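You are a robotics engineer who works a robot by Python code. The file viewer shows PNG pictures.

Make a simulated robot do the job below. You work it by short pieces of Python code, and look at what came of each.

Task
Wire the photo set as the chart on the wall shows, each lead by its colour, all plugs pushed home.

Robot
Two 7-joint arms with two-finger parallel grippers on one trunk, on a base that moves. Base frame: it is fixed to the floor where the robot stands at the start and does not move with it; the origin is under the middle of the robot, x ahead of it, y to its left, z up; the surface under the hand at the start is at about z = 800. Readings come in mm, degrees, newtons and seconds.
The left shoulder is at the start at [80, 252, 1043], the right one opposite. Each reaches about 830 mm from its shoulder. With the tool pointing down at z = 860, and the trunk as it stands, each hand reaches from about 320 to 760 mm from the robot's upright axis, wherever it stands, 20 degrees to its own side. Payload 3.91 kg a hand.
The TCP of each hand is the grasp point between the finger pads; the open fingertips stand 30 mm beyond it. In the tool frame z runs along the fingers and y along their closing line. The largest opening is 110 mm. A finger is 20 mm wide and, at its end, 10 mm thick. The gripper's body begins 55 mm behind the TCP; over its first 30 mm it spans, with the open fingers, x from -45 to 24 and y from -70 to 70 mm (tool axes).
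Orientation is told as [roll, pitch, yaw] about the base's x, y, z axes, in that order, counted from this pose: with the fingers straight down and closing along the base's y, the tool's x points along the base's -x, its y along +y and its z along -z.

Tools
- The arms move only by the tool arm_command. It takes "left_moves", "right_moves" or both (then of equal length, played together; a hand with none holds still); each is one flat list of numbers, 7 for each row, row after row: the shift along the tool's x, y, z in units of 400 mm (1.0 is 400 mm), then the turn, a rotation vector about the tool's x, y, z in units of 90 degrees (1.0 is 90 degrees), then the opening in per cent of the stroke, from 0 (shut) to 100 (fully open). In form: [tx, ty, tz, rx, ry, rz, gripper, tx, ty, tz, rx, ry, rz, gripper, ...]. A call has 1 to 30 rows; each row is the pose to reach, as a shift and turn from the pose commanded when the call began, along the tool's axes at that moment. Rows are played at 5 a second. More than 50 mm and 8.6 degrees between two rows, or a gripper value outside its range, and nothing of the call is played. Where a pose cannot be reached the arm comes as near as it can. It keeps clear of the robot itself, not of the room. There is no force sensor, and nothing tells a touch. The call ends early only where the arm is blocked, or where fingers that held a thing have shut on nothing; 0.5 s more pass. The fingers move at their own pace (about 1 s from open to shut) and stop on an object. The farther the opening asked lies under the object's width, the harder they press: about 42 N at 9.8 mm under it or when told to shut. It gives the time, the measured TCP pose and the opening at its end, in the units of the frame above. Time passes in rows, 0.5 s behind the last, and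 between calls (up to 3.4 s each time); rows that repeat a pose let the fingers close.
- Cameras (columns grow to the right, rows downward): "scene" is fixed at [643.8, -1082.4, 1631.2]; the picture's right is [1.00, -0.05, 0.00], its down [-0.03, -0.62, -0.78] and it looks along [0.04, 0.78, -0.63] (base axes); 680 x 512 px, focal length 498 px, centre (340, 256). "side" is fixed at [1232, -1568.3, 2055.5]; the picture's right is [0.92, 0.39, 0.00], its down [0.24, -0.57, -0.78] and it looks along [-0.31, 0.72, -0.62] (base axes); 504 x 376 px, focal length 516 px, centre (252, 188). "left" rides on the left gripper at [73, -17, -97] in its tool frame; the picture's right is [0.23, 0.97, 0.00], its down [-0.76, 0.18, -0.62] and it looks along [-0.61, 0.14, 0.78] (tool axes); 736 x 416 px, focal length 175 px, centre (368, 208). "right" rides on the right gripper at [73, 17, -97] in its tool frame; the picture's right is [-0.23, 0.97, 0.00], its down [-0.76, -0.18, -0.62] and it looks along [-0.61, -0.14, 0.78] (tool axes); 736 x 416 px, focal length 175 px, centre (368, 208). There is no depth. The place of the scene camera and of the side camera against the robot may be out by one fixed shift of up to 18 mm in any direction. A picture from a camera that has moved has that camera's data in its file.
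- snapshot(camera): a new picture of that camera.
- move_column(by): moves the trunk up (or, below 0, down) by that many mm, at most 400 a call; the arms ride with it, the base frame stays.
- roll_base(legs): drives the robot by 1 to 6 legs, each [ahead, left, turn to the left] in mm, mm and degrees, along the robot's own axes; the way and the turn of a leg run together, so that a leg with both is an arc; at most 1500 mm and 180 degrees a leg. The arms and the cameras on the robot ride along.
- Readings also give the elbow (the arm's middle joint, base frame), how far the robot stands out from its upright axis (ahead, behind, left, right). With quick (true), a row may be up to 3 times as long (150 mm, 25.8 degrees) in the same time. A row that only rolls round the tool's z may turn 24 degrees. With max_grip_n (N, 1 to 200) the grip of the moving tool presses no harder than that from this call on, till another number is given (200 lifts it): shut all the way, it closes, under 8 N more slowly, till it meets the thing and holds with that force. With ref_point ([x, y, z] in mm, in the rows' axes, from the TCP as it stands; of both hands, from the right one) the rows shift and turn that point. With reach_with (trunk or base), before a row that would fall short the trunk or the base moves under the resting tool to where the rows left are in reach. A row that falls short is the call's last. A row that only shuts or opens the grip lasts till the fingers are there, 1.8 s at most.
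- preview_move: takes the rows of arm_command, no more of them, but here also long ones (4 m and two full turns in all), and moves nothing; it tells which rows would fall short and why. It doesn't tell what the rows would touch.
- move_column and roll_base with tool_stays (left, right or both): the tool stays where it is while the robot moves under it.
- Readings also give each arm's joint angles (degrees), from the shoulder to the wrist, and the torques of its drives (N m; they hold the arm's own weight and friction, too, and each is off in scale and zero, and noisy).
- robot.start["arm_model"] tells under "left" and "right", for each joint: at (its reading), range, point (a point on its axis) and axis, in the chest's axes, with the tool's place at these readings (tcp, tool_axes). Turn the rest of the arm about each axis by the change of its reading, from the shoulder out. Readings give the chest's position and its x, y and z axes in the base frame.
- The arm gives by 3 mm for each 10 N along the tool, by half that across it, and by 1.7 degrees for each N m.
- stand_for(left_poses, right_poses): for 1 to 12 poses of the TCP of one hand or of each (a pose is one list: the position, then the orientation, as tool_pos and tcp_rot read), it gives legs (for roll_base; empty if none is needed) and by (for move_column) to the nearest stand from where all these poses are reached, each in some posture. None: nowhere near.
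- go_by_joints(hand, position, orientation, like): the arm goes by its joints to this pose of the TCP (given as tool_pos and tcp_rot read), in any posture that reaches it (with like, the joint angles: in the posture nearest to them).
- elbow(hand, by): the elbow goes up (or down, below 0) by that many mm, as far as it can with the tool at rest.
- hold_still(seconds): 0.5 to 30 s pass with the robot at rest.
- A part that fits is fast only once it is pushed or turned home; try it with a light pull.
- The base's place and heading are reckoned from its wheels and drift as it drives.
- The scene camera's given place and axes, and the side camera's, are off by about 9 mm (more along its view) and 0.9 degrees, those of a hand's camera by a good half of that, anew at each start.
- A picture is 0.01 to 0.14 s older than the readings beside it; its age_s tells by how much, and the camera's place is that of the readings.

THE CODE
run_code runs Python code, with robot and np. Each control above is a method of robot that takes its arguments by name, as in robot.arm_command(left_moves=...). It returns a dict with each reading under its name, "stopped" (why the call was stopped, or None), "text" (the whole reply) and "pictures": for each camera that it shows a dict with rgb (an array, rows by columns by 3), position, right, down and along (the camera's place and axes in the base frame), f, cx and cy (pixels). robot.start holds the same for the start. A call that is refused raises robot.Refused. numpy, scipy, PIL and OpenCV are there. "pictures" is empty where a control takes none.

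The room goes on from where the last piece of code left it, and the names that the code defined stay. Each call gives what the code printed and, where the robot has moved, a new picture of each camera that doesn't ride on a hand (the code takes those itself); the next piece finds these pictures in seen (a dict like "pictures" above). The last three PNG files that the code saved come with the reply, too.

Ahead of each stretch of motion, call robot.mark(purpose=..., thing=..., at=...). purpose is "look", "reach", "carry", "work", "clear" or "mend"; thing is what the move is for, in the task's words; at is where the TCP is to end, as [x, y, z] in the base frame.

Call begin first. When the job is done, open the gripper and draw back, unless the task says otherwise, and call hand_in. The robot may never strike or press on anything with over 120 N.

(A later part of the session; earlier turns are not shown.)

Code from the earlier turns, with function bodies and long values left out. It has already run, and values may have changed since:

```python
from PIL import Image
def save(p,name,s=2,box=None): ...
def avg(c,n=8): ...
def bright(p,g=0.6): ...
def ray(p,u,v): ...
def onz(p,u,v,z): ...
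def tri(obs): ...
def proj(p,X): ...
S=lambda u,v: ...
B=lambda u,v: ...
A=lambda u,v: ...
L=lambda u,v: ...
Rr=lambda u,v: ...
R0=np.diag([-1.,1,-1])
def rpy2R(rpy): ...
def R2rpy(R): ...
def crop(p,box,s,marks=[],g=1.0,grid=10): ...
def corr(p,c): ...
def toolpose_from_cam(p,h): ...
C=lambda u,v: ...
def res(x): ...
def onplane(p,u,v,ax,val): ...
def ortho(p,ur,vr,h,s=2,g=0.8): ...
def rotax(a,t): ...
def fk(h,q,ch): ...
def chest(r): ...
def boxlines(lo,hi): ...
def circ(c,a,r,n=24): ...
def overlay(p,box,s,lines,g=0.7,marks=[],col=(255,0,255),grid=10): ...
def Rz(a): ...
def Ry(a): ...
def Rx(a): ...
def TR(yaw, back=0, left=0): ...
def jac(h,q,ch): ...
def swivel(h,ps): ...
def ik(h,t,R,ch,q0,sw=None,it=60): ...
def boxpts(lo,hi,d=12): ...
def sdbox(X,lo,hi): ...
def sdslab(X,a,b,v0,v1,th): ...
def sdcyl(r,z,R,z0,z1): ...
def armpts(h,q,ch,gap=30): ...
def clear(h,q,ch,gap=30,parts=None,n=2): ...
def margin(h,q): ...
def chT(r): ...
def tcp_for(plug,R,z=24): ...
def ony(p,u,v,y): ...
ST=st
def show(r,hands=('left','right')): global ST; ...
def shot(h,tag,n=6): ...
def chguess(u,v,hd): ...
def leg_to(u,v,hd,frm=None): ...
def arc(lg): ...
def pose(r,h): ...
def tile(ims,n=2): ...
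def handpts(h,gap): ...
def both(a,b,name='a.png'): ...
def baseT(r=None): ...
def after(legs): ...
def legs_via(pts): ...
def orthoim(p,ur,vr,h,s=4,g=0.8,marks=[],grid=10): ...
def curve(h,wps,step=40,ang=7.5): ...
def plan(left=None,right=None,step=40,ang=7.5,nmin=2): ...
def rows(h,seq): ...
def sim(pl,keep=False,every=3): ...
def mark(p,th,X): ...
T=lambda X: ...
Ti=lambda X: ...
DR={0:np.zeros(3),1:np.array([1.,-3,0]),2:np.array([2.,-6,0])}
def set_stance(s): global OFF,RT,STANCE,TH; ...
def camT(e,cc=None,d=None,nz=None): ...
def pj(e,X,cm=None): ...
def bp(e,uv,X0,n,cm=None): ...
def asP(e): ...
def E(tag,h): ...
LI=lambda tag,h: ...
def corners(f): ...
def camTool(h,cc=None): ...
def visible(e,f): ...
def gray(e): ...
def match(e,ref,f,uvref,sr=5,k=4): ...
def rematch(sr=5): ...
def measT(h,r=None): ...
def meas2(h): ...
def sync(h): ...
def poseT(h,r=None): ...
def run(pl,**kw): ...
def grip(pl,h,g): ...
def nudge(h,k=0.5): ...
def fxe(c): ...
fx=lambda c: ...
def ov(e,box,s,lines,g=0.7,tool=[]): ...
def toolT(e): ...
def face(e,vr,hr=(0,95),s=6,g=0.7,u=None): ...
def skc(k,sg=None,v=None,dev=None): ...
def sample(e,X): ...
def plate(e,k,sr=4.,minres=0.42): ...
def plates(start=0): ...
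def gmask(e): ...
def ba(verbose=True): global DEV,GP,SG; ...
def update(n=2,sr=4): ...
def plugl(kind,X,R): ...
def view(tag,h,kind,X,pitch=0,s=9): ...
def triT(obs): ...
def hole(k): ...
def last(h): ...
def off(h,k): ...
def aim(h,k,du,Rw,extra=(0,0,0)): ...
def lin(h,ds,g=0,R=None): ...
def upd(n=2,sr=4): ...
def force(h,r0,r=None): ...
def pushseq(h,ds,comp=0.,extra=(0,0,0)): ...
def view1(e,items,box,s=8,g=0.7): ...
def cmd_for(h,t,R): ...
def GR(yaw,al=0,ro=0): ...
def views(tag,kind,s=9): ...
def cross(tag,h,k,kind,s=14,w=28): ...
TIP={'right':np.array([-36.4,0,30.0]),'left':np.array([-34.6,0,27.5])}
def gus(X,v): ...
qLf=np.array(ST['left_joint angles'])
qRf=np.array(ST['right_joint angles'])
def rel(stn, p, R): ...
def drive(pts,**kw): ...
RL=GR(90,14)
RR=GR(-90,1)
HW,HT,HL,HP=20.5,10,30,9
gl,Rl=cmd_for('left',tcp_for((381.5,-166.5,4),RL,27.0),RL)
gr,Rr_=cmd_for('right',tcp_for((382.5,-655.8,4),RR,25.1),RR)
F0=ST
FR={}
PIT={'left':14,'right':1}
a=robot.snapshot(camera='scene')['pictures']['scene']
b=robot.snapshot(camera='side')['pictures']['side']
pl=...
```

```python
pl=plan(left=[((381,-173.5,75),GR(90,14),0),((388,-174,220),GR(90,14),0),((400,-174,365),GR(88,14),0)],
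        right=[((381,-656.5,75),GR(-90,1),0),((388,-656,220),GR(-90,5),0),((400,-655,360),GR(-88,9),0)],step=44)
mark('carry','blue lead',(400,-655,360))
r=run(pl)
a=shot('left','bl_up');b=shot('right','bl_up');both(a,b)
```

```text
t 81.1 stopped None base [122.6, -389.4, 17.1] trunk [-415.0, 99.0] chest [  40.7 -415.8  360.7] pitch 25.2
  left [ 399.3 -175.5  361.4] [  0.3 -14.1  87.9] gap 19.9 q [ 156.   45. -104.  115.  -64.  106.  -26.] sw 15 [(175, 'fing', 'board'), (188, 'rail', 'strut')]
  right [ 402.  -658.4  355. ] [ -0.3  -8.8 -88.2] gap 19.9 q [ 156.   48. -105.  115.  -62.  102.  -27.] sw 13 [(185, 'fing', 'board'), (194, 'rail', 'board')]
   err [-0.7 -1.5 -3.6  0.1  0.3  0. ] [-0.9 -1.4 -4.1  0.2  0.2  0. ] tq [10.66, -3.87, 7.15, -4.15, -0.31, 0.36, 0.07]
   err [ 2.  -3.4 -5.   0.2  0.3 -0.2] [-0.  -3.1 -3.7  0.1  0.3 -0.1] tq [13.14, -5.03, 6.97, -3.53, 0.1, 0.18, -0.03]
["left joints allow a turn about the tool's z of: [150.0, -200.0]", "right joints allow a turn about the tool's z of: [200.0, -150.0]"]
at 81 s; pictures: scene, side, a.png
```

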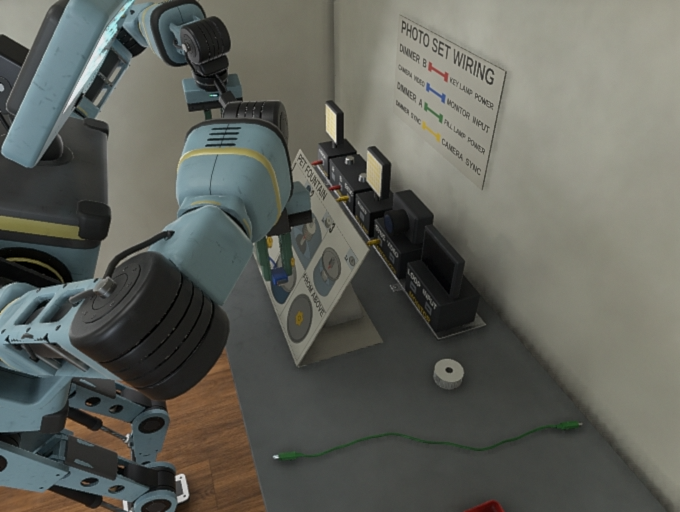

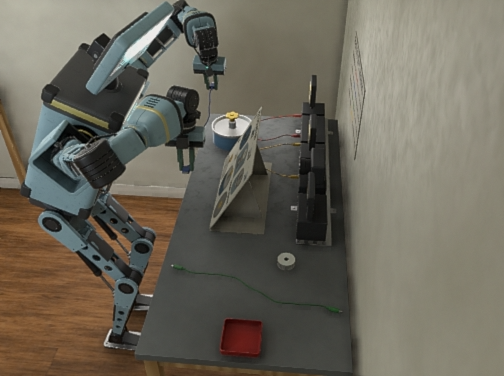

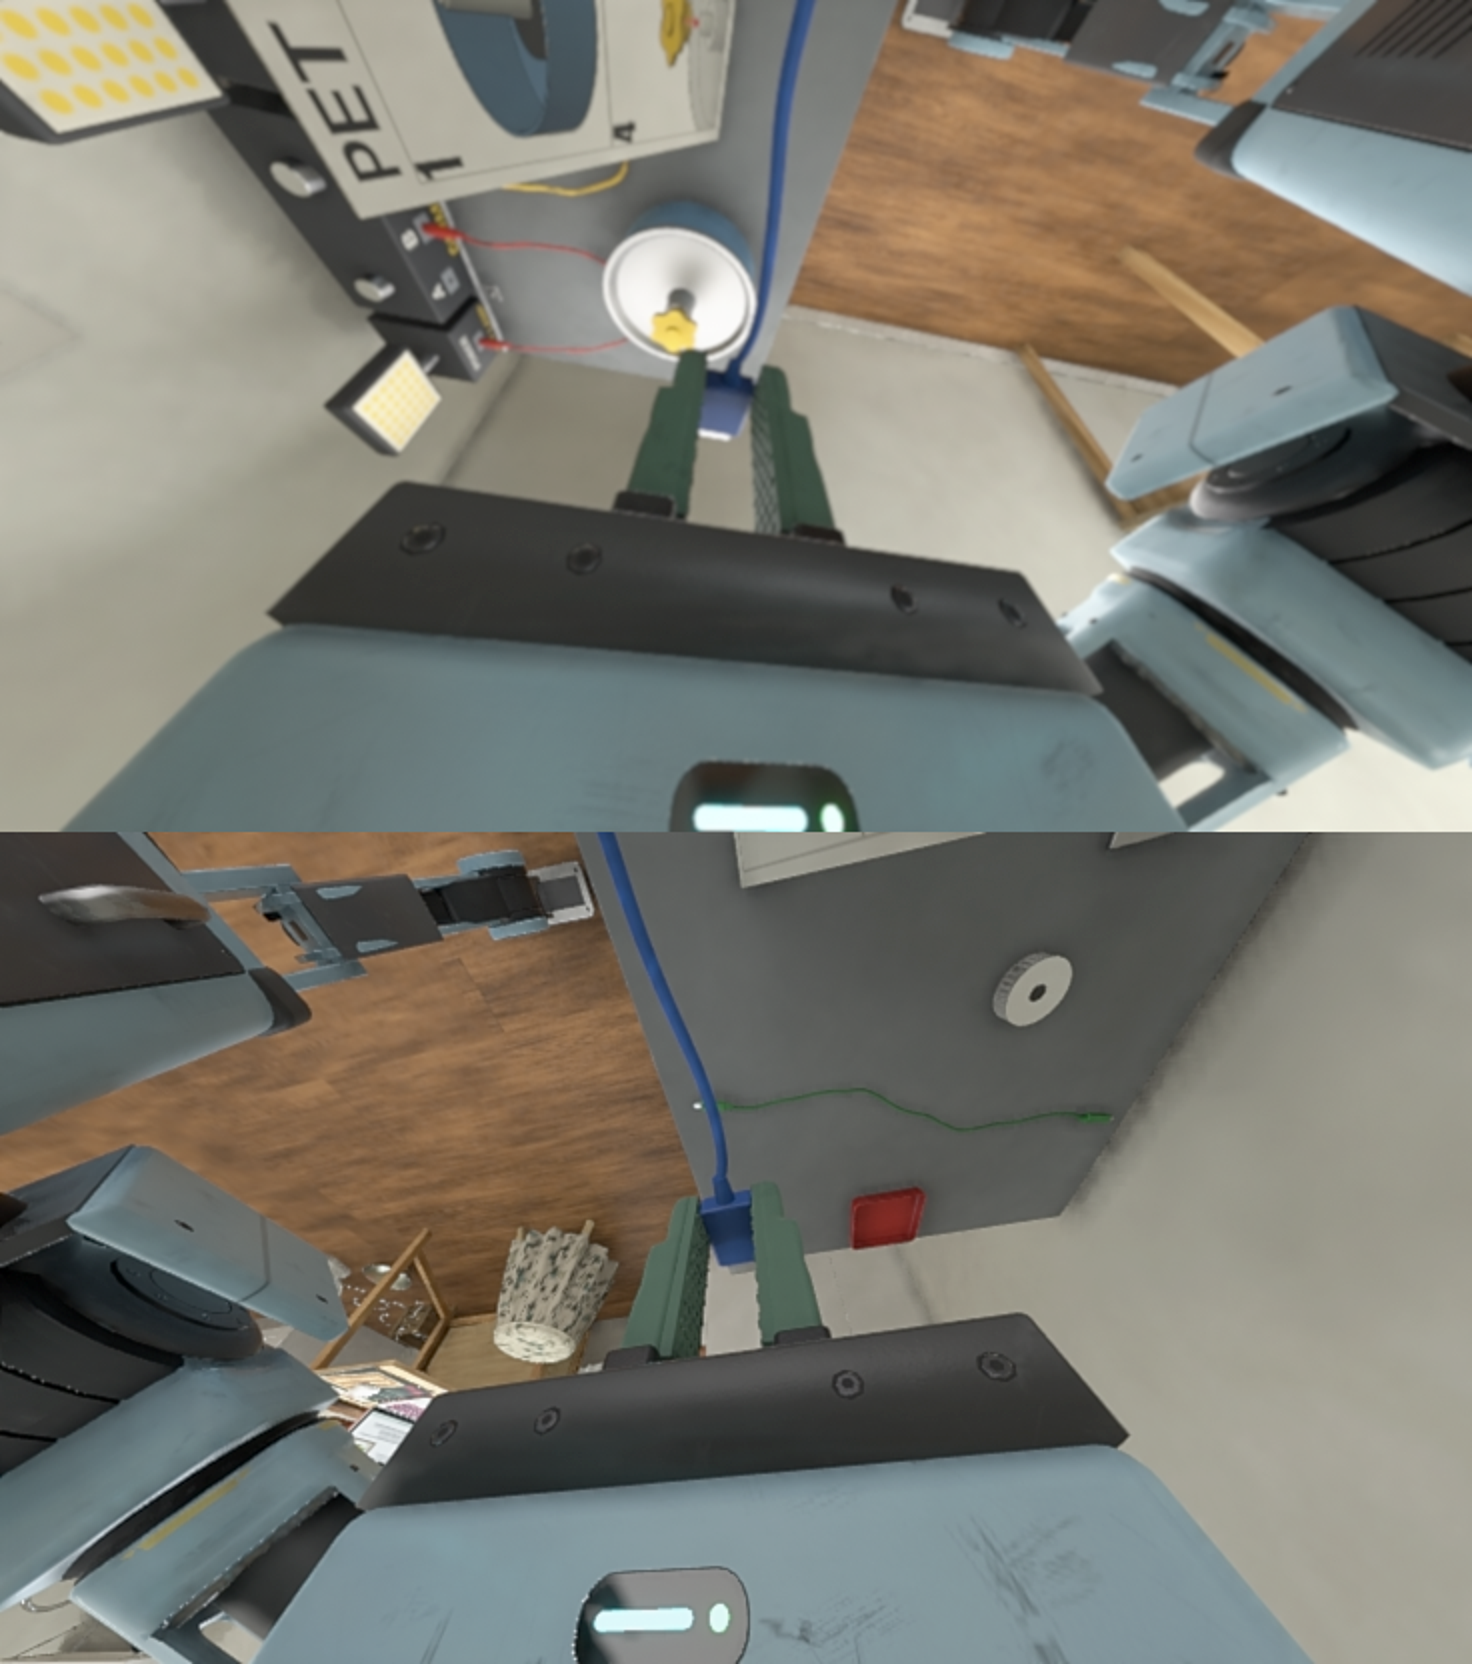

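```python
e=fxe('side')
ls=[np.array([[400,v,h] for v in(-200,-415,-630)]) for h in(262,300,330)]
print([pj(e,l) for l in ls])
im=ov(e,(160,70,260,180),10,ls);im.save('a.png')
```

```text
[array([[213.2, 108.9],
       [203.2, 140.8],
       [191.1, 179.4]]), array([[212.7,  99.9],
       [202.5, 131.4],
       [190.2, 169.5]]), array([[212.3,  92.7],
       [202. , 123.8],
       [189.5, 161.6]])]
at 81 s; pictures: a.png
```

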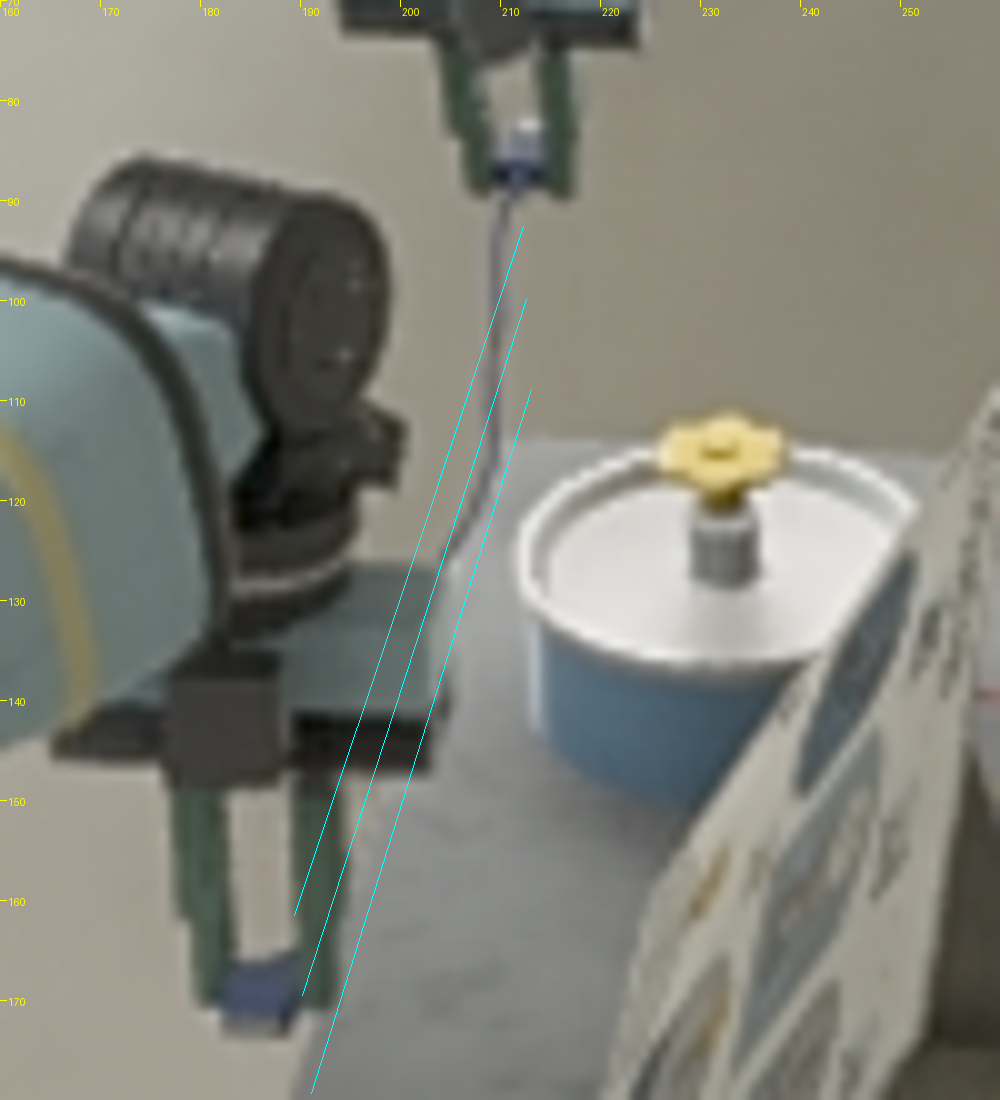

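```python
for stn in [(255,-400,-10),(260,-420,-10),(260,-440,-5),(260,-380,-15)]:
    ch=chguess(*stn);print(stn)
    for h,k in(('left','VID'),('right','INP')):
        R=TR(0,PIT[h])
        for du in(-5,9):
            t=hole(k)+[du,0,0]-R@TIP[h]
            for sw in(15,22,30):
                q,e=ik(h,t,R,ch,qLf if h=='left' else qRf,sw)
                print('  ',h,du,t,sw,q.round(0),int(margin(h,q).min()),clear(h,q,ch,20,n=3))
```

```text
(255, -400, -10)
   left -5 [ 688.2 -379.1   73.2] 15 [ 120.   27. -113.  121. -111.   74.  -71.] 23 [(6, 'fore', 'board'), (11, 'wrist', 'board'), (17, 'cam', 'board')]
   left -5 [ 688.2 -379.1   73.2] 22 [ 126.   24. -119.  121. -109.   68.  -69.] 23 [(9, 'fore', 'board'), (10, 'wrist', 'board'), (17, 'cam', 'board')]
   left -5 [ 688.2 -379.1   73.2] 30 [ 132.   21. -126.  121. -107.   62.  -66.] 21 [(10, 'wrist', 'board'), (14, 'fore', 'board'), (17, 'cam', 'board')]
   left 9 [ 702.2 -379.1   73.2] 15 [ 120.   27. -112.  119. -111.   74.  -74.] 25 [(4, 'box', 'lens'), (14, 'fore', 'board'), (18, 'fing', 'dev')]
   left 9 [ 702.2 -379.1   73.2] 22 [ 125.   25. -119.  119. -108.   68.  -72.] 25 [(4, 'box', 'lens'), (17, 'fore', 'board'), (18, 'fing', 'dev')]
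   left 9 [ 702.2 -379.1   73.2] 30 [ 131.   21. -126.  119. -106.   61.  -69.] 21 [(4, 'box', 'lens'), (18, 'fing', 'dev'), (21, 'fore', 'board')]
   right -5 [ 701.3 -564.    73.6] 15 [ 119.   24. -110.  103.  -92.   71. -111.] 36 [(19, 'box', 'mon'), (24, 'fing', 'dev'), (30, 'fore', 'board')]
   right -5 [ 701.3 -564.    73.6] 22 [ 124.   22. -117.  103.  -88.   65. -111.] 30 [(19, 'box', 'mon'), (24, 'fing', 'dev'), (31, 'fore', 'board')]
   right -5 [ 701.3 -564.    73.6] 30 [ 130.   19. -124.  103.  -83.   59. -112.] 23 [(19, 'box', 'mon'), (24, 'fing', 'dev'), (33, 'fore', 'board')]
   right 9 [ 715.3 -564.    73.6] 15 [ 119.   23. -110.  100.  -91.   71. -114.] 37 [(5, 'box', 'mon'), (10, 'fing', 'dev'), (22, 'neck', 'mon')]
   right 9 [ 715.3 -564.    73.6] 22 [ 124.   21. -116.  100.  -87.   65. -114.] 30 [(5, 'box', 'mon'), (10, 'fing', 'dev'), (22, 'neck', 'mon')]
   right 9 [ 715.3 -564.    73.6] 30 [ 129.   18. -124.  100.  -81.   59. -115.] 23 [(5, 'box', 'mon'), (10, 'fing', 'dev'), (22, 'neck', 'mon')]
(260, -420, -10)
   left -5 [ 688.2 -379.1   73.2] 15 [ 120.   30. -114.  124. -113.   74.  -71.] 19 [(6, 'fore', 'board'), (11, 'wrist', 'board'), (17, 'cam', 'board')]
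   left -5 [ 688.2 -379.1   73.2] 22 [ 126.   28. -120.  124. -111.   68.  -68.] 19 [(10, 'fore', 'board'), (10, 'wrist', 'board'), (17, 'cam', 'board')]
   left -5 [ 688.2 -379.1   73.2] 30 [ 132.   24. -127.  124. -109.   62.  -66.] 19 [(9, 'wrist', 'board'), (15, 'fore', 'board'), (17, 'cam', 'board')]
   left 9 [ 702.2 -379.1   73.2] 15 [ 120.   31. -113.  122. -112.   74.  -74.] 22 [(4, 'box', 'lens'), (14, 'fore', 'board'), (18, 'fing', 'dev')]
   left 9 [ 702.2 -379.1   73.2] 22 [ 126.   28. -120.  122. -110.   68.  -71.] 22 [(4, 'box', 'lens'), (17, 'fore', 'board'), (18, 'fing', 'dev')]
   left 9 [ 702.2 -379.1   73.2] 30 [ 132.   24. -127.  122. -108.   61.  -69.] 20 [(4, 'box', 'lens'), (18, 'fing', 'dev'), (21, 'fore', 'board')]
   right -5 [ 701.3 -564.    73.6] 15 [ 119.   22. -110.  103.  -92.   71. -109.] 37 [(19, 'box', 'mon'), (24, 'fing', 'dev'), (34, 'fore', 'board')]
   right -5 [ 701.3 -564.    73.6] 22 [ 124.   20. -116.  103.  -88.   65. -109.] 30 [(19, 'box', 'mon'), (24, 'fing', 'dev'), (36, 'fore', 'board')]
   right -5 [ 701.3 -564.    73.6] 30 [ 130.   17. -123.  103.  -83.   59. -109.] 23 [(19, 'box', 'mon'), (24, 'fing', 'dev'), (36, 'neck', 'mon')]
   right 9 [ 715.3 -564.    73.6] 15 [ 119.   21. -110.  100.  -91.   71. -111.] 37 [(5, 'box', 'mon'), (10, 'fing', 'dev'), (22, 'neck', 'mon')]
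   right 9 [ 715.3 -564.    73.6] 22 [ 124.   19. -116.  100.  -87.   65. -111.] 30 [(5, 'box', 'mon'), (10, 'fing', 'dev'), (22, 'neck', 'mon')]
   right 9 [ 715.3 -564.    73.6] 30 [ 129.   16. -123.  100.  -81.   59. -112.] 23 [(5, 'box', 'mon'), (10, 'fing', 'dev'), (22, 'neck', 'mon')]
(260, -440, -5)
   left -5 [ 688.2 -379.1   73.2] 15 [ 120.   28. -113.  122. -112.   73.  -76.] 22 [(-1, 'fore', 'board'), (13, 'wrist', 'board'), (17, 'cam', 'board')]
   left -5 [ 688.2 -379.1   73.2] 22 [ 126.   25. -119.  122. -110.   67.  -73.] 22 [(2, 'fore', 'board'), (12, 'wrist', 'board'), (17, 'cam', 'board')]
   left -5 [ 688.2 -379.1   73.2] 30 [ 132.   22. -126.  122. -108.   60.  -71.] 20 [(8, 'fore', 'board'), (11, 'wrist', 'board'), (17, 'cam', 'board')]
   left 9 [ 702.2 -379.1   73.2] 15 [ 120.   28. -113.  119. -111.   73.  -79.] 24 [(4, 'box', 'lens'), (6, 'fore', 'board'), (18, 'fing', 'dev')]
   left 9 [ 702.2 -379.1   73.2] 22 [ 125.   25. -119.  119. -109.   67.  -76.] 24 [(4, 'box', 'lens'), (10, 'fore', 'board'), (18, 'fing', 'dev')]
   left 9 [ 702.2 -379.1   73.2] 30 [ 132.   22. -126.  119. -107.   60.  -74.] 21 [(4, 'box', 'lens'), (15, 'fore', 'board'), (18, 'fing', 'dev')]
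   right -5 [ 701.3 -564.    73.6] 15 [ 119.   25. -111.  107.  -93.   71. -103.] 36 [(19, 'box', 'mon'), (24, 'fing', 'dev'), (36, 'neck', 'mon')]
   right -5 [ 701.3 -564.    73.6] 22 [ 125.   23. -117.  107.  -89.   65. -103.] 29 [(19, 'box', 'mon'), (24, 'fing', 'dev'), (36, 'neck', 'mon')]
   right -5 [ 701.3 -564.    73.6] 30 [ 130.   20. -124.  107.  -84.   58. -103.] 22 [(19, 'box', 'mon'), (24, 'fing', 'dev'), (36, 'neck', 'mon')]
   right 9 [ 715.3 -564.    73.6] 15 [ 119.   24. -110.  104.  -92.   71. -106.] 36 [(5, 'box', 'mon'), (10, 'fing', 'dev'), (22, 'neck', 'mon')]
   right 9 [ 715.3 -564.    73.6] 22 [ 124.   22. -117.  104.  -88.   65. -106.] 30 [(5, 'box', 'mon'), (10, 'fing', 'dev'), (22, 'neck', 'mon')]
   right 9 [ 715.3 -564.    73.6] 30 [ 130.   19. -124.  104.  -83.   59. -106.] 22 [(5, 'box', 'mon'), (10, 'fing', 'dev'), (22, 'neck', 'mon')]
(260, -380, -15)
   left -5 [ 688.2 -379.1   73.2] 15 [ 120.   29. -113.  124. -112.   76.  -66.] 20 [(9, 'wrist', 'board'), (12, 'fore', 'board'), (17, 'cam', 'board')]
   left -5 [ 688.2 -379.1   73.2] 22 [ 126.   26. -120.  124. -110.   70.  -63.] 20 [(9, 'wrist', 'board'), (17, 'cam', 'board'), (17, 'fore', 'board')]
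   left -5 [ 688.2 -379.1   73.2] 30 [ 132.   23. -127.  124. -108.   63.  -61.] 20 [(8, 'wrist', 'board'), (17, 'cam', 'board'), (18, 'box', 'lens')]
   left 9 [ 702.2 -379.1   73.2] 15 [ 120.   30. -113.  121. -111.   75.  -68.] 22 [(4, 'box', 'lens'), (18, 'fing', 'dev'), (21, 'fore', 'board')]
   left 9 [ 702.2 -379.1   73.2] 22 [ 126.   27. -120.  121. -109.   69.  -66.] 22 [(4, 'box', 'lens'), (18, 'fing', 'dev'), (23, 'wrist', 'board')]
   left 9 [ 702.2 -379.1   73.2] 30 [ 132.   23. -127.  121. -107.   62.  -64.] 20 [(4, 'box', 'lens'), (18, 'fing', 'dev'), (23, 'wrist', 'board')]
   right -5 [ 701.3 -564.    73.6] 15 [ 119.   21. -110.  100.  -91.   71. -116.] 37 [(19, 'box', 'mon'), (23, 'fore', 'board'), (24, 'fing', 'dev')]
   right -5 [ 701.3 -564.    73.6] 22 [ 124.   19. -116.  100.  -87.   65. -116.] 30 [(19, 'box', 'mon'), (24, 'fing', 'dev'), (24, 'fore', 'board')]
   right -5 [ 701.3 -564.    73.6] 30 [ 129.   16. -123.  100.  -81.   59. -117.] 23 [(19, 'box', 'mon'), (24, 'fing', 'dev'), (26, 'fore', 'board')]
   right 9 [ 715.3 -564.    73.6] 15 [ 118.   20. -109.   96.  -90.   71. -119.] 37 [(5, 'box', 'mon'), (10, 'fing', 'dev'), (22, 'neck', 'mon')]
   right 9 [ 715.3 -564.    73.6] 22 [ 123.   18. -116.   96.  -85.   66. -119.] 31 [(5, 'box', 'mon'), (10, 'fing', 'dev'), (22, 'neck', 'mon')]
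   right 9 [ 715.3 -564.    73.6] 30 [ 128.   15. -123.   96.  -80.   60. -120.] 24 [(5, 'box', 'mon'), (10, 'fing', 'dev'), (22, 'neck', 'mon')]
at 81 s; pictures: none, as the robot has not moved
```

```python
stn=(252,-388,-14)
b=baseT();X=Rz(stn[2]-b[2])@(poseT('left')[0]-[b[0],b[1],0])+[stn[0],stn[1],0]
mark('carry','blue lead',X)
r=drive([stn])
a=shot('left','bl_dr');b=shot('right','bl_dr');both(a,b);upd(2,7)
```

```text
t 83.5 stopped None base [344.6, -290.2, 3.4] trunk [-416.0, 99.0] chest [ 280.3 -395.6  361.2] pitch 25.1
  left [ 687.9 -248.2  361.6] [  0.2 -14.   74.2] gap 19.9 q [ 156.   45. -104.  115.  -64.  106.  -26.] sw 15 [(105, 'fing', 'board'), (125, 'fing', 'lampF')]
  right [ 576.  -716.3  356.4] [  -0.2   -8.8 -101.9] gap 19.9 q [ 156.   48. -105.  115.  -62.  102.  -27.] sw 13 [(144, 'fing', 'board'), (156, 'cam', 'strut')]
[ 240.9 -385.6  -14. ]
left tool [ 687.1 -248.8  361.8] [  0.2 -14.1  74.3] cmd [ 687.1 -248.8  361.8] n 1 med 0.0 []
right tool [ 576.2 -717.   356. ] [  -0.2   -8.8 -101.8] cmd [ 576.2 -717.   356. ] n 0 med None []
at 84 s; pictures: scene, side, a.png
```

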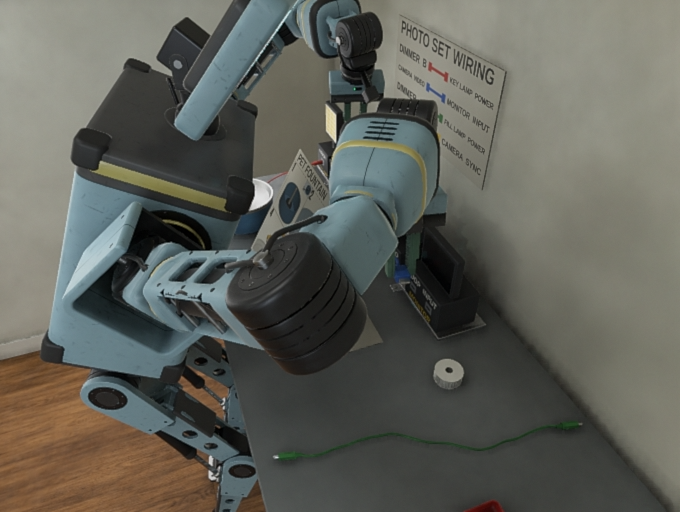

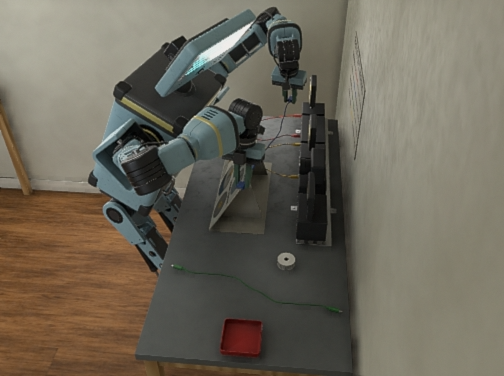

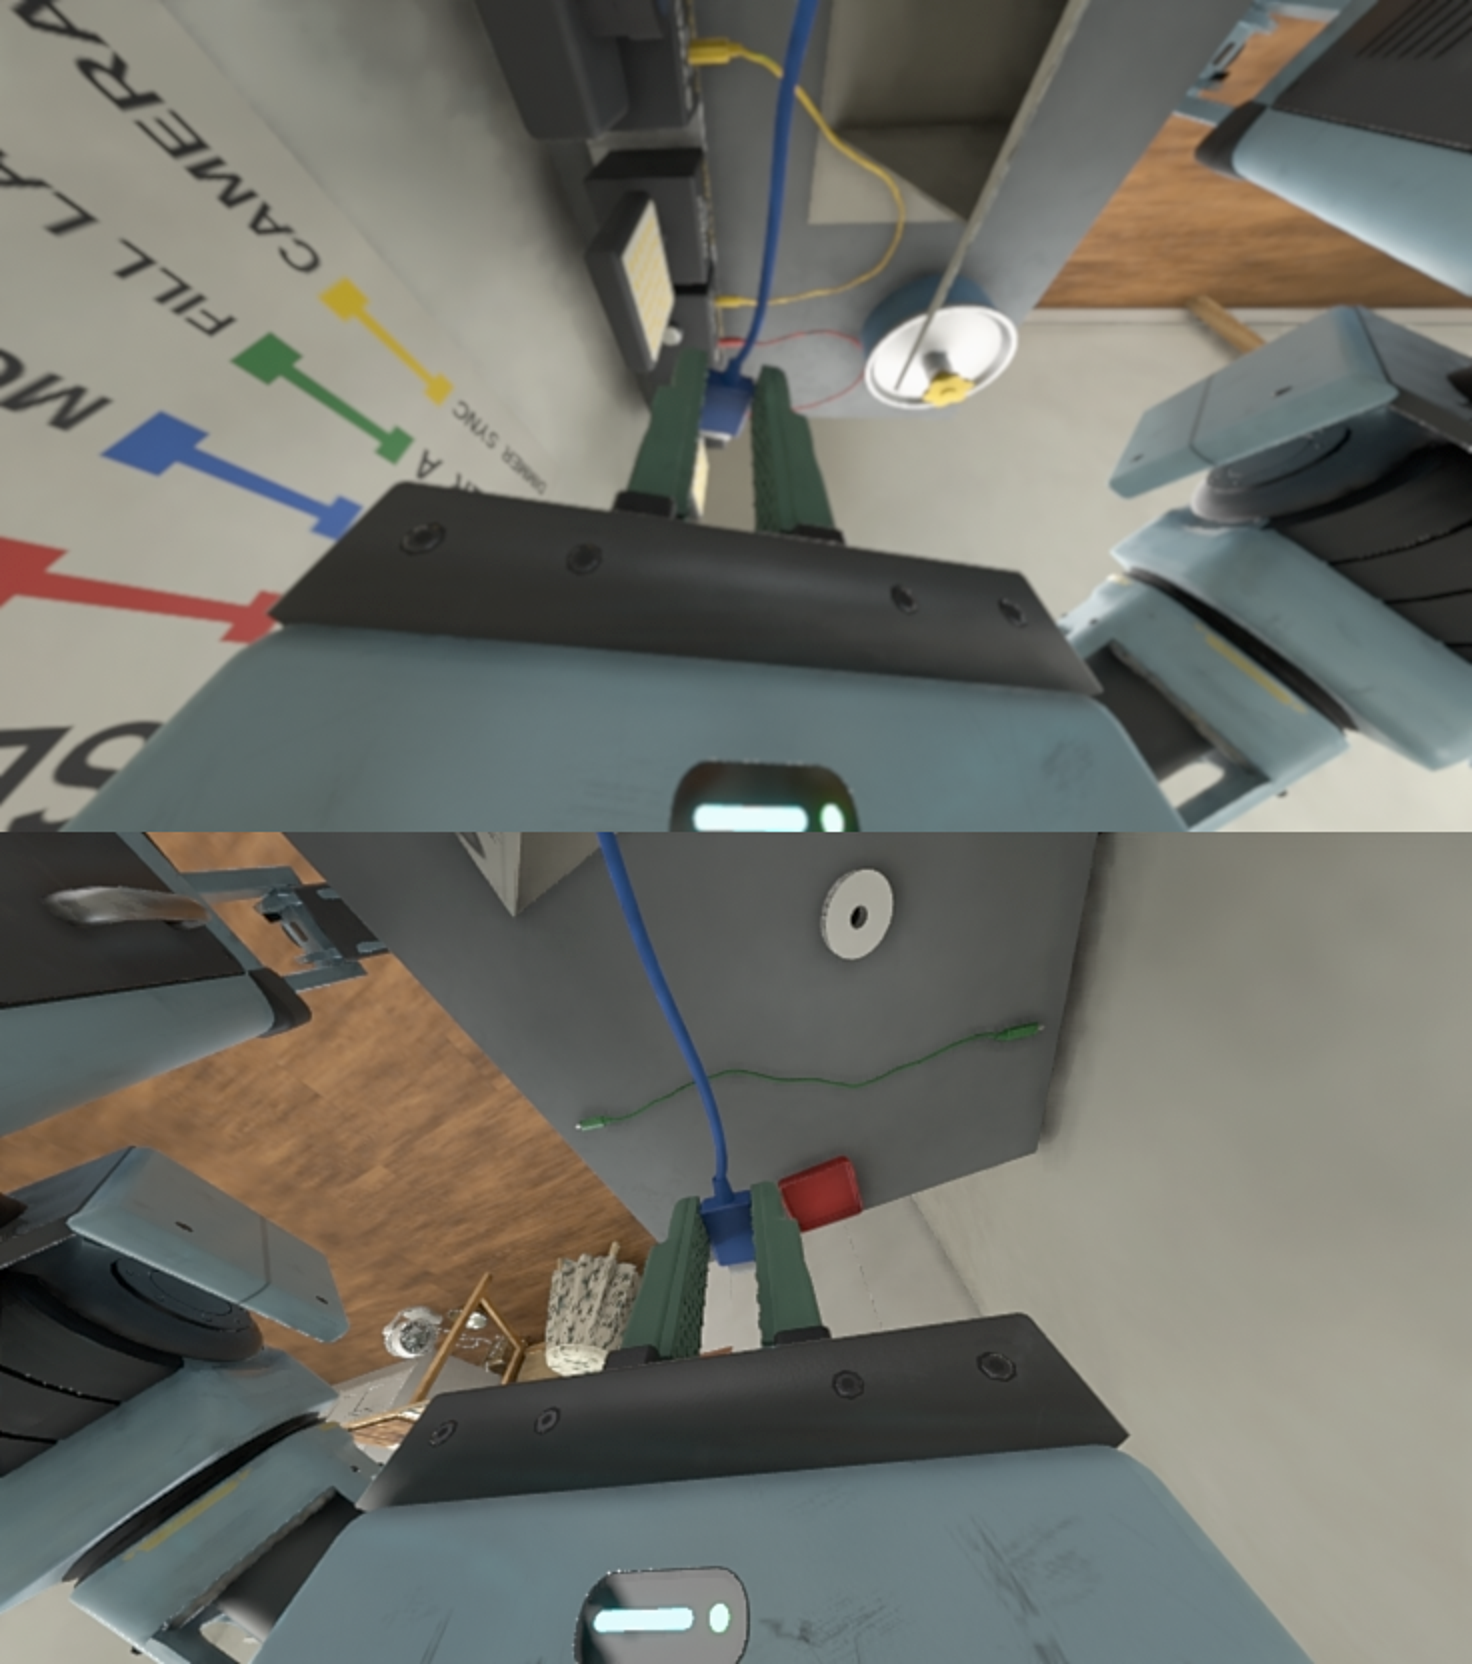

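```python
e=E('bl_dr','left')
ls=[np.array([[586,-160,262],[586,-300,262]]),np.array([[625,-160,1],[625,-330,1]]),np.array([[625,-160,1],[520,-160,1]]),np.array([[736.8,100,90],[736.8,-330,90]])]
for k,kind in(('CS','jack'),('DS','jack'),('B','dc')): ls+=plugl(kind,hole(k),R0)
ls.append(np.array([[766,-240,121],[766,-240,223],[766,-136,223],[766,-136,121],[766,-240,121]]))
ov(e,(240,0,560,230),4,ls).save('a.png')
e=E('bl_dr','right')
ls=[circ(np.array([707,-711,23.]),np.array([0,0,1.]),27,24)]
ls+=plugl('dc',np.array([361,-762,5.])+Rz(165)@[15,0,0],Rz(165)@R0)+plugl('dc',np.array([857,-885,5.])+Rz(-12)@[15,0,0],Rz(-12)@R0)
ov(e,(240,0,560,230),4,ls).save('b.png')
print(DR)
```

```text
{0: array([0., 0., 0.]), 1: array([ 2.1, -1.2,  0. ]), 2: array([ 2.9, -2.5, -0. ]), 3: array([-1.9, -7. , -0.1]), 4: array([-2.1, -7. ,  0. ])}
at 84 s; pictures: a.png, b.png
```

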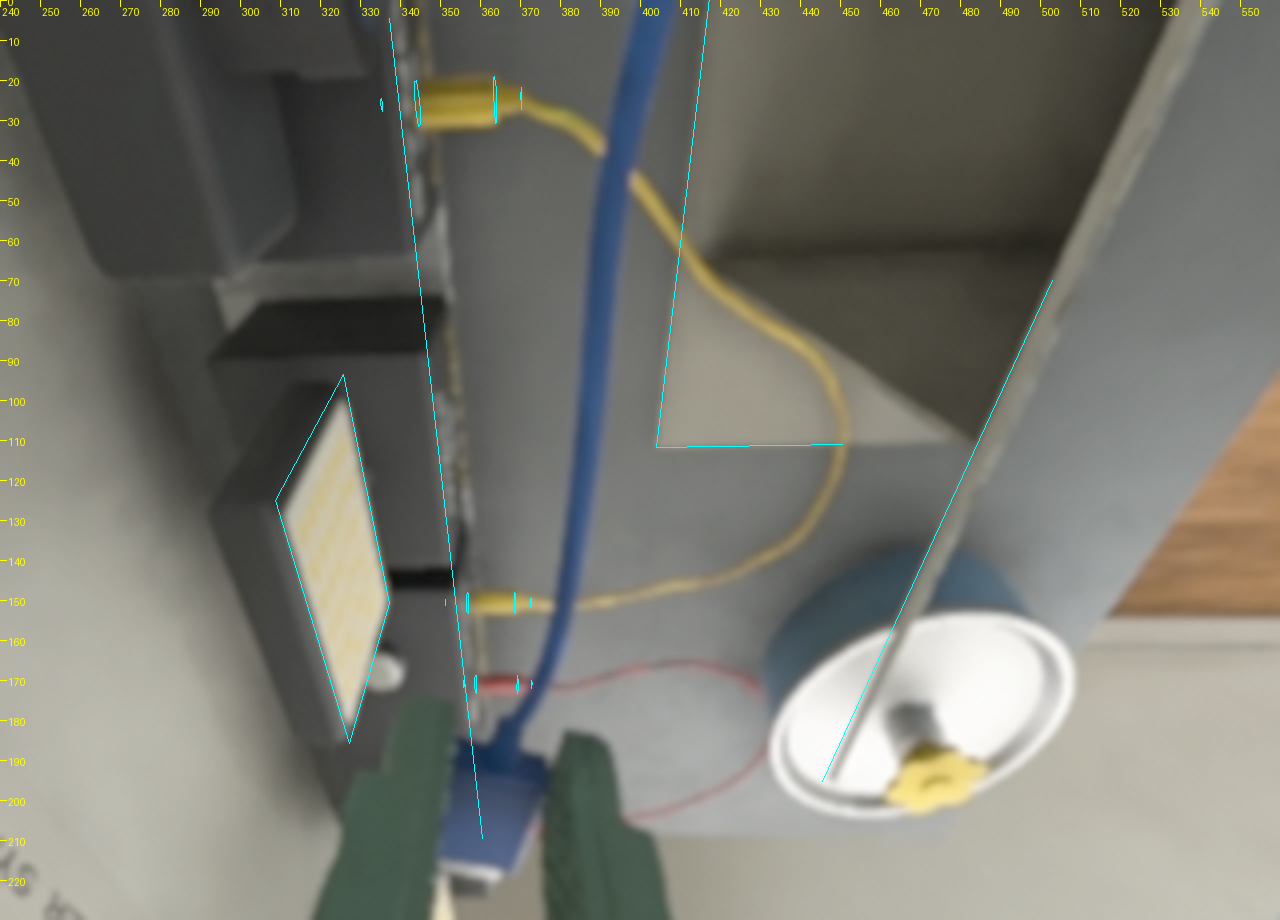

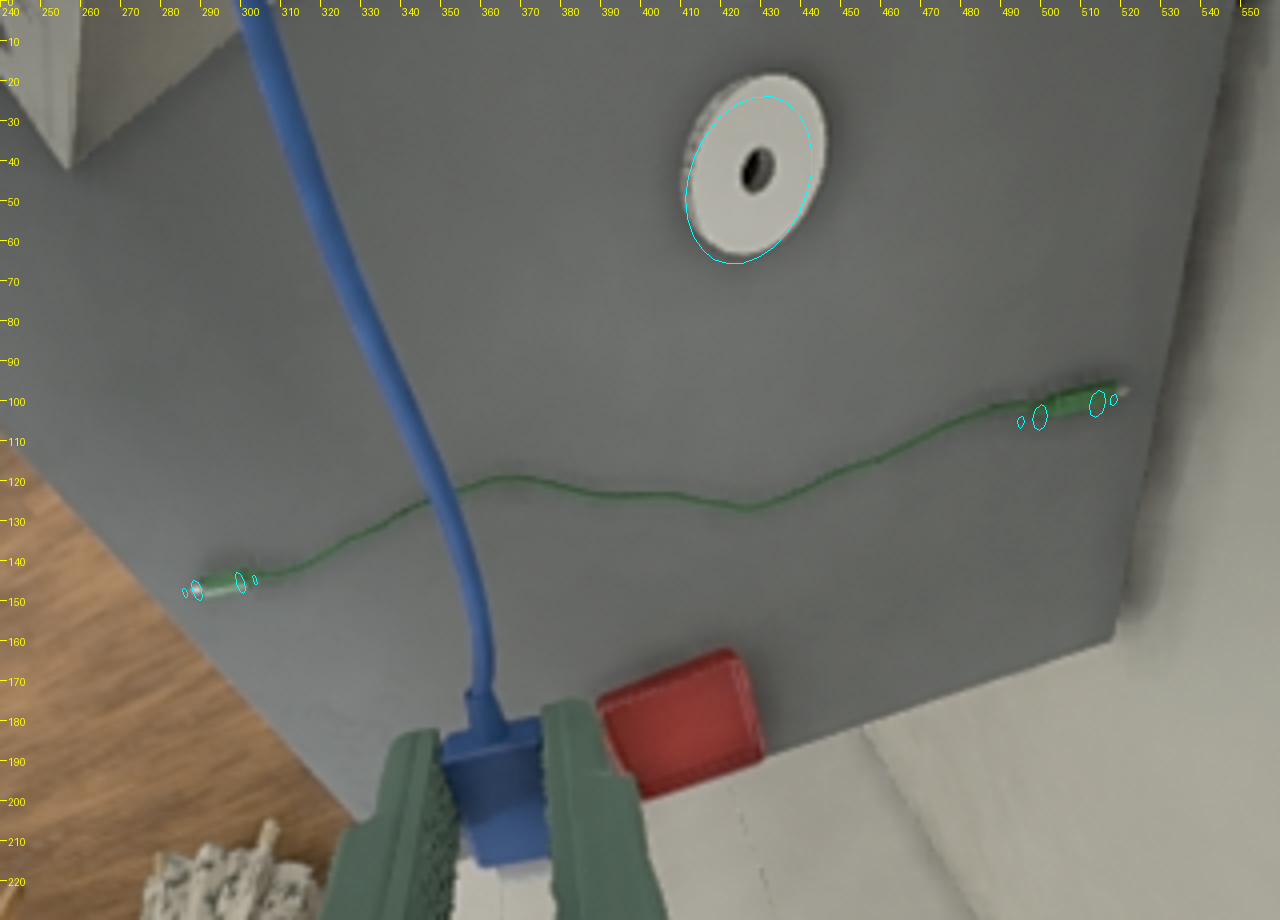

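```python
RL=TR(0,14);RR=TR(0,1)
tL=hole('VID')+[-5,0,0]-RL@TIP['left'];tR=hole('INP')+[-5,0,0]-RR@TIP['right']
wl=[((685,-275,305),GR(76,12),0),((678,-335,205),GR(72,8),0),((678,-372,135),GR(50,8),0),((683,-380,95),GR(22,11),0),(tL,RL,0)]
wr=[((655,-700,305),GR(-88,6),0),((675,-650,205),GR(-68,3),0),((682,-605,135),GR(-45,2),0),((690,-575,95),GR(-20,1),0),(tR,RR,0)]
pl=plan(left=wl,right=wr)
print(len(pl['left']));sim(pl,True,1)
```

```text
16
left 0 [ 686.6 -256.2  344.4] [ 154.   44. -104.  116.  -65.  103.  -24.] m 11 sw 15 [(98, 'fing', 'board'), (112, 'fing', 'lampF')]
left 1 [ 685.2 -272.3  310.3] [ 149.   43. -104.  118.  -68.  100.  -20.] m 15 sw 15 [(83, 'fing', 'board'), (88, 'fing', 'lampF')]
left 2 [ 683.  -291.1  276.5] [ 144.   41. -103.  119.  -71.   96.  -17.] m 19 sw 15 [(72, 'rail', 'board'), (73, 'fing', 'board')]
left 3 [ 680.  -312.   242.8] [ 140.   39. -104.  120.  -75.   92.  -15.] m 23 sw 15 [(42, 'rail', 'board'), (68, 'fing', 'board')]
left 4 [ 678.1 -330.9  212.1] [ 135.   36. -104.  120.  -79.   88.  -14.] m 24 sw 15 [(26, 'rail', 'board'), (50, 'fing', 'lens')]
left 5 [ 678.  -346.1  185.5] [ 132.   34. -105.  119.  -83.   86.  -17.] m 25 sw 15 [(25, 'rail', 'board'), (38, 'fing', 'lens')]
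left 6 [ 678.  -360.2  160.9] [ 129.   31. -106.  118.  -87.   84.  -22.] m 26 sw 15 [(26, 'rail', 'board'), (31, 'cam', 'board')]
left 7 [ 678.  -370.1  140.8] [ 127.   29. -107.  117.  -90.   82.  -27.] m 26 sw 15 [(18, 'cam', 'board'), (35, 'fing', 'lens')]
left 8 [ 678.2 -374.1  126.7] [ 125.   28. -108.  117.  -93.   81.  -33.] m 26 sw 15 [(12, 'cam', 'board'), (35, 'fing', 'lens')]
left 9 [ 679.3 -376.9  115.6] [ 124.   28. -109.  117.  -96.   81.  -39.] m 26 sw 15 [(10, 'cam', 'board'), (31, 'box', 'lens')]
left 10 [ 680.8 -378.9  106.3] [ 123.   28. -109.  117.  -98.   80.  -44.] m 26 sw 15 [(9, 'cam', 'board'), (26, 'box', 'lens')]
left 11 [ 682.5 -379.9   97.9] [ 122.   28. -110.  117. -101.   79.  -50.] m 26 sw 15 [(9, 'cam', 'board'), (20, 'fore', 'board')]
left 12 [ 683.9 -380.    89.9] [ 121.   28. -111.  118. -104.   78.  -56.] m 25 sw 15 [(10, 'cam', 'board'), (16, 'fore', 'board')]
left 13 [ 685.5 -379.9   82.6] [ 120.   28. -111.  119. -107.   77.  -62.] m 25 sw 15 [(9, 'fore', 'board'), (12, 'cam', 'board')]
left 14 [ 687.3 -379.5   76.1] [ 120.   29. -112.  119. -110.   75.  -68.] m 24 sw 15 [(6, 'fore', 'board'), (12, 'wrist', 'board')]
left 15 [ 688.1 -379.1   73.2] [ 119.   29. -112.  120. -111.   74.  -71.] m 24 sw 15 [(6, 'fore', 'board'), (11, 'wrist', 'board')]
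right 0 [ 597.2 -715.3  348.1] [ 153.   46. -104.  112.  -65.  101.  -32.] m 14 sw 13 [(138, 'fing', 'board'), (166, 'cam', 'strut')]
right 1 [ 633.5 -708.9  328.6] [ 148.   42. -103.  107.  -69.   98.  -39.] m 16 sw 13 [(131, 'fing', 'board'), (151, 'rail', 'board')]
right 2 [ 655. -700.  305.] [ 144.   40. -103.  104.  -72.   95.  -44.] m 19 sw 13 [(125, 'fing', 'board'), (132, 'rail', 'board')]
right 3 [ 664.5 -686.1  273.6] [ 140.   39. -103.  105.  -74.   91.  -49.] m 23 sw 13 [(109, 'rail', 'board'), (113, 'fing', 'board')]
right 4 [ 670.9 -667.4  236.6] [ 135.   37. -103.  106.  -78.   88.  -53.] m 27 sw 13 [(84, 'rail', 'board'), (86, 'cam', 'board')]
right 5 [ 675.1 -649.7  204.5] [ 132.   35. -104.  106.  -81.   84.  -57.] m 30 sw 13 [(59, 'cam', 'board'), (71, 'rail', 'board')]
right 6 [ 677.7 -634.4  179.1] [ 129.   33. -104.  106.  -83.   82.  -62.] m 33 sw 13 [(40, 'cam', 'board'), (56, 'rail', 'mon')]
right 7 [ 679.7 -619.9  156.6] [ 126.   31. -105.  105.  -85.   80.  -67.] m 35 sw 13 [(29, 'cam', 'board'), (33, 'rail', 'mon')]
right 8 [ 681.6 -607.2  138.1] [ 124.   29. -105.  104.  -87.   78.  -73.] m 36 sw 13 [(22, 'cam', 'board'), (25, 'rail', 'mon')]
right 9 [ 683.7 -596.7  123.8] [ 122.   27. -106.  103.  -88.   77.  -79.] m 38 sw 13 [(16, 'cam', 'board'), (26, 'rail', 'mon')]
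right 10 [ 685.8 -587.2  111.9] [ 121.   25. -106.  102.  -89.   76.  -86.] m 39 sw 13 [(17, 'cam', 'board'), (28, 'rail', 'mon')]
right 11 [ 688.1 -579.3  101.6] [ 120.   24. -106.  101.  -90.   75.  -93.] m 39 sw 13 [(20, 'cam', 'board'), (30, 'box', 'mon')]
right 12 [ 690.9 -573.4   92.3] [ 119.   23. -107.   99.  -90.   74. -100.] m 40 sw 13 [(24, 'cam', 'board'), (27, 'box', 'mon')]
right 13 [ 694.6 -568.7   84. ] [ 118.   22. -107.   98.  -91.   74. -107.] m 40 sw 13 [(23, 'box', 'mon'), (23, 'fore', 'board')]
right 14 [ 698.9 -565.2   76.8] [ 117.   21. -107.   96.  -91.   73. -114.] m 39 sw 13 [(20, 'box', 'mon'), (20, 'fore', 'board')]
right 15 [ 701.3 -564.    73.6] [ 117.   20. -107.   96.  -91.   73. -118.] m 39 sw 13 [(18, 'fore', 'board'), (19, 'box', 'mon')]
every row is in reach
at 84 s; pictures: scene, side
```

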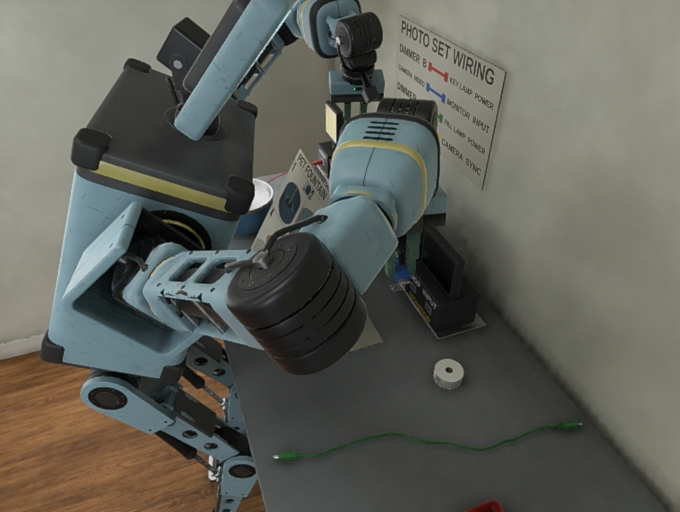

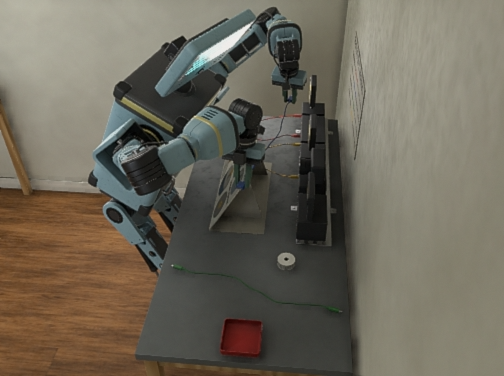

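```python
wl=[((686,-275,305),GR(76,12),0),((682,-335,205),GR(74,9),0),((682,-372,135),GR(60,7),0),((684,-380,100),GR(38,7),0)]
wr=[((655,-700,305),GR(-88,6),0),((676,-650,205),GR(-68,3),0),((685,-600,130),GR(-42,1),0),((693,-570,86),GR(-14,1),0)]
pl=plan(left=wl,right=wr)
print(len(pl['left']));sim(pl,True,1)
```

```text
14
left 0 [ 686.9 -254.5  348.4] [ 154.   44. -104.  116.  -65.  104.  -24.] m 11 sw 15 [(100, 'fing', 'board'), (115, 'fing', 'lampF')]
left 1 [ 686.4 -266.5  322.1] [ 151.   44. -104.  117.  -67.  101.  -21.] m 14 sw 15 [(88, 'fing', 'board'), (95, 'fing', 'lampF')]
left 2 [ 685.7 -279.5  296.5] [ 147.   42. -104.  118.  -69.   98.  -18.] m 16 sw 15 [(81, 'fing', 'board'), (81, 'fing', 'lampF')]
left 3 [ 684.6 -294.1  271.5] [ 143.   41. -103.  119.  -72.   95.  -16.] m 19 sw 15 [(68, 'rail', 'board'), (74, 'fing', 'board')]
left 4 [ 683.3 -309.5  247. ] [ 140.   39. -104.  119.  -75.   93.  -14.] m 22 sw 15 [(48, 'rail', 'board'), (72, 'fing', 'board')]
left 5 [ 682.3 -324.8  222.5] [ 137.   36. -104.  119.  -77.   90.  -13.] m 24 sw 15 [(32, 'rail', 'board'), (54, 'fing', 'lens')]
left 6 [ 682.  -339.5  197.1] [ 133.   34. -105.  118.  -81.   88.  -13.] m 25 sw 15 [(29, 'rail', 'board'), (38, 'fing', 'lens')]
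left 7 [ 682. -356.  168.] [ 130.   32. -106.  117.  -85.   85.  -16.] m 27 sw 15 [(28, 'rail', 'board'), (31, 'fing', 'lens')]
left 8 [ 682.  -369.2  142.5] [ 127.   30. -107.  116.  -88.   82.  -20.] m 28 sw 15 [(31, 'fing', 'lens'), (38, 'cam', 'board')]
left 9 [ 682.1 -373.9  127.6] [ 125.   29. -108.  115.  -90.   81.  -24.] m 28 sw 15 [(31, 'cam', 'board'), (31, 'fing', 'lens')]
left 10 [ 682.4 -376.8  115.6] [ 124.   28. -109.  115.  -92.   80.  -29.] m 29 sw 15 [(28, 'box', 'lens'), (29, 'cam', 'board')]
left 11 [ 682.9 -378.8  106.1] [ 123.   28. -109.  115.  -94.   79.  -34.] m 29 sw 15 [(20, 'box', 'lens'), (27, 'cam', 'board')]
left 12 [ 683.6 -379.9  100.7] [ 122.   28. -110.  115.  -96.   78.  -39.] m 29 sw 15 [(17, 'box', 'lens'), (25, 'cam', 'board')]
left 13 [ 684. -380.  100.] [ 122.   28. -110.  115.  -96.   78.  -41.] m 29 sw 15 [(16, 'box', 'lens'), (23, 'cam', 'board')]
right 0 [ 597.2 -715.3  348. ] [ 153.   46. -104.  112.  -65.  101.  -32.] m 14 sw 13 [(138, 'fing', 'board'), (166, 'cam', 'strut')]
right 1 [ 633.4 -708.8  328.4] [ 148.   42. -103.  107.  -69.   98.  -39.] m 16 sw 13 [(131, 'fing', 'board'), (151, 'rail', 'board')]
right 2 [ 655.1 -699.9  304.8] [ 144.   40. -103.  104.  -72.   95.  -44.] m 20 sw 13 [(125, 'fing', 'board'), (132, 'rail', 'board')]
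right 3 [ 664.9 -685.9  273. ] [ 140.   39. -103.  105.  -75.   91.  -49.] m 23 sw 13 [(108, 'rail', 'board'), (113, 'fing', 'board')]
right 4 [ 671.7 -667.   235.7] [ 135.   37. -103.  105.  -78.   88.  -53.] m 27 sw 13 [(84, 'rail', 'board'), (86, 'cam', 'board')]
right 5 [ 676.1 -649.5  204.1] [ 131.   35. -104.  105.  -81.   84.  -57.] m 30 sw 13 [(60, 'cam', 'board'), (71, 'rail', 'board')]
right 6 [ 679.3 -634.2  179.6] [ 129.   33. -104.  105.  -83.   82.  -62.] m 33 sw 13 [(41, 'cam', 'board'), (55, 'rail', 'mon')]
right 7 [ 681.7 -619.5  157.9] [ 126.   31. -104.  104.  -85.   80.  -68.] m 35 sw 13 [(32, 'cam', 'board'), (32, 'rail', 'mon')]
right 8 [ 683.7 -606.5  139.4] [ 124.   29. -105.  103.  -86.   78.  -74.] m 36 sw 13 [(23, 'rail', 'mon'), (25, 'cam', 'board')]
right 9 [ 685.9 -596.1  124.2] [ 122.   27. -105.  102.  -87.   77.  -80.] m 38 sw 13 [(20, 'cam', 'board'), (24, 'rail', 'mon')]
right 10 [ 688.1 -586.9  110.7] [ 121.   25. -106.  101.  -89.   76.  -87.] m 39 sw 13 [(20, 'cam', 'board'), (26, 'rail', 'mon')]
right 11 [ 690.1 -579.    99. ] [ 119.   24. -106.  100.  -90.   75.  -93.] m 40 sw 13 [(23, 'cam', 'board'), (28, 'box', 'mon')]
right 12 [ 692.1 -572.5   89.6] [ 118.   23. -107.   99.  -90.   74. -100.] m 40 sw 13 [(25, 'box', 'mon'), (26, 'cam', 'board')]
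right 13 [ 693. -570.   86.] [ 118.   22. -107.   98.  -91.   74. -103.] m 40 sw 13 [(24, 'fore', 'board'), (25, 'box', 'mon')]
every row is in reach
at 84 s; pictures: scene, side
```

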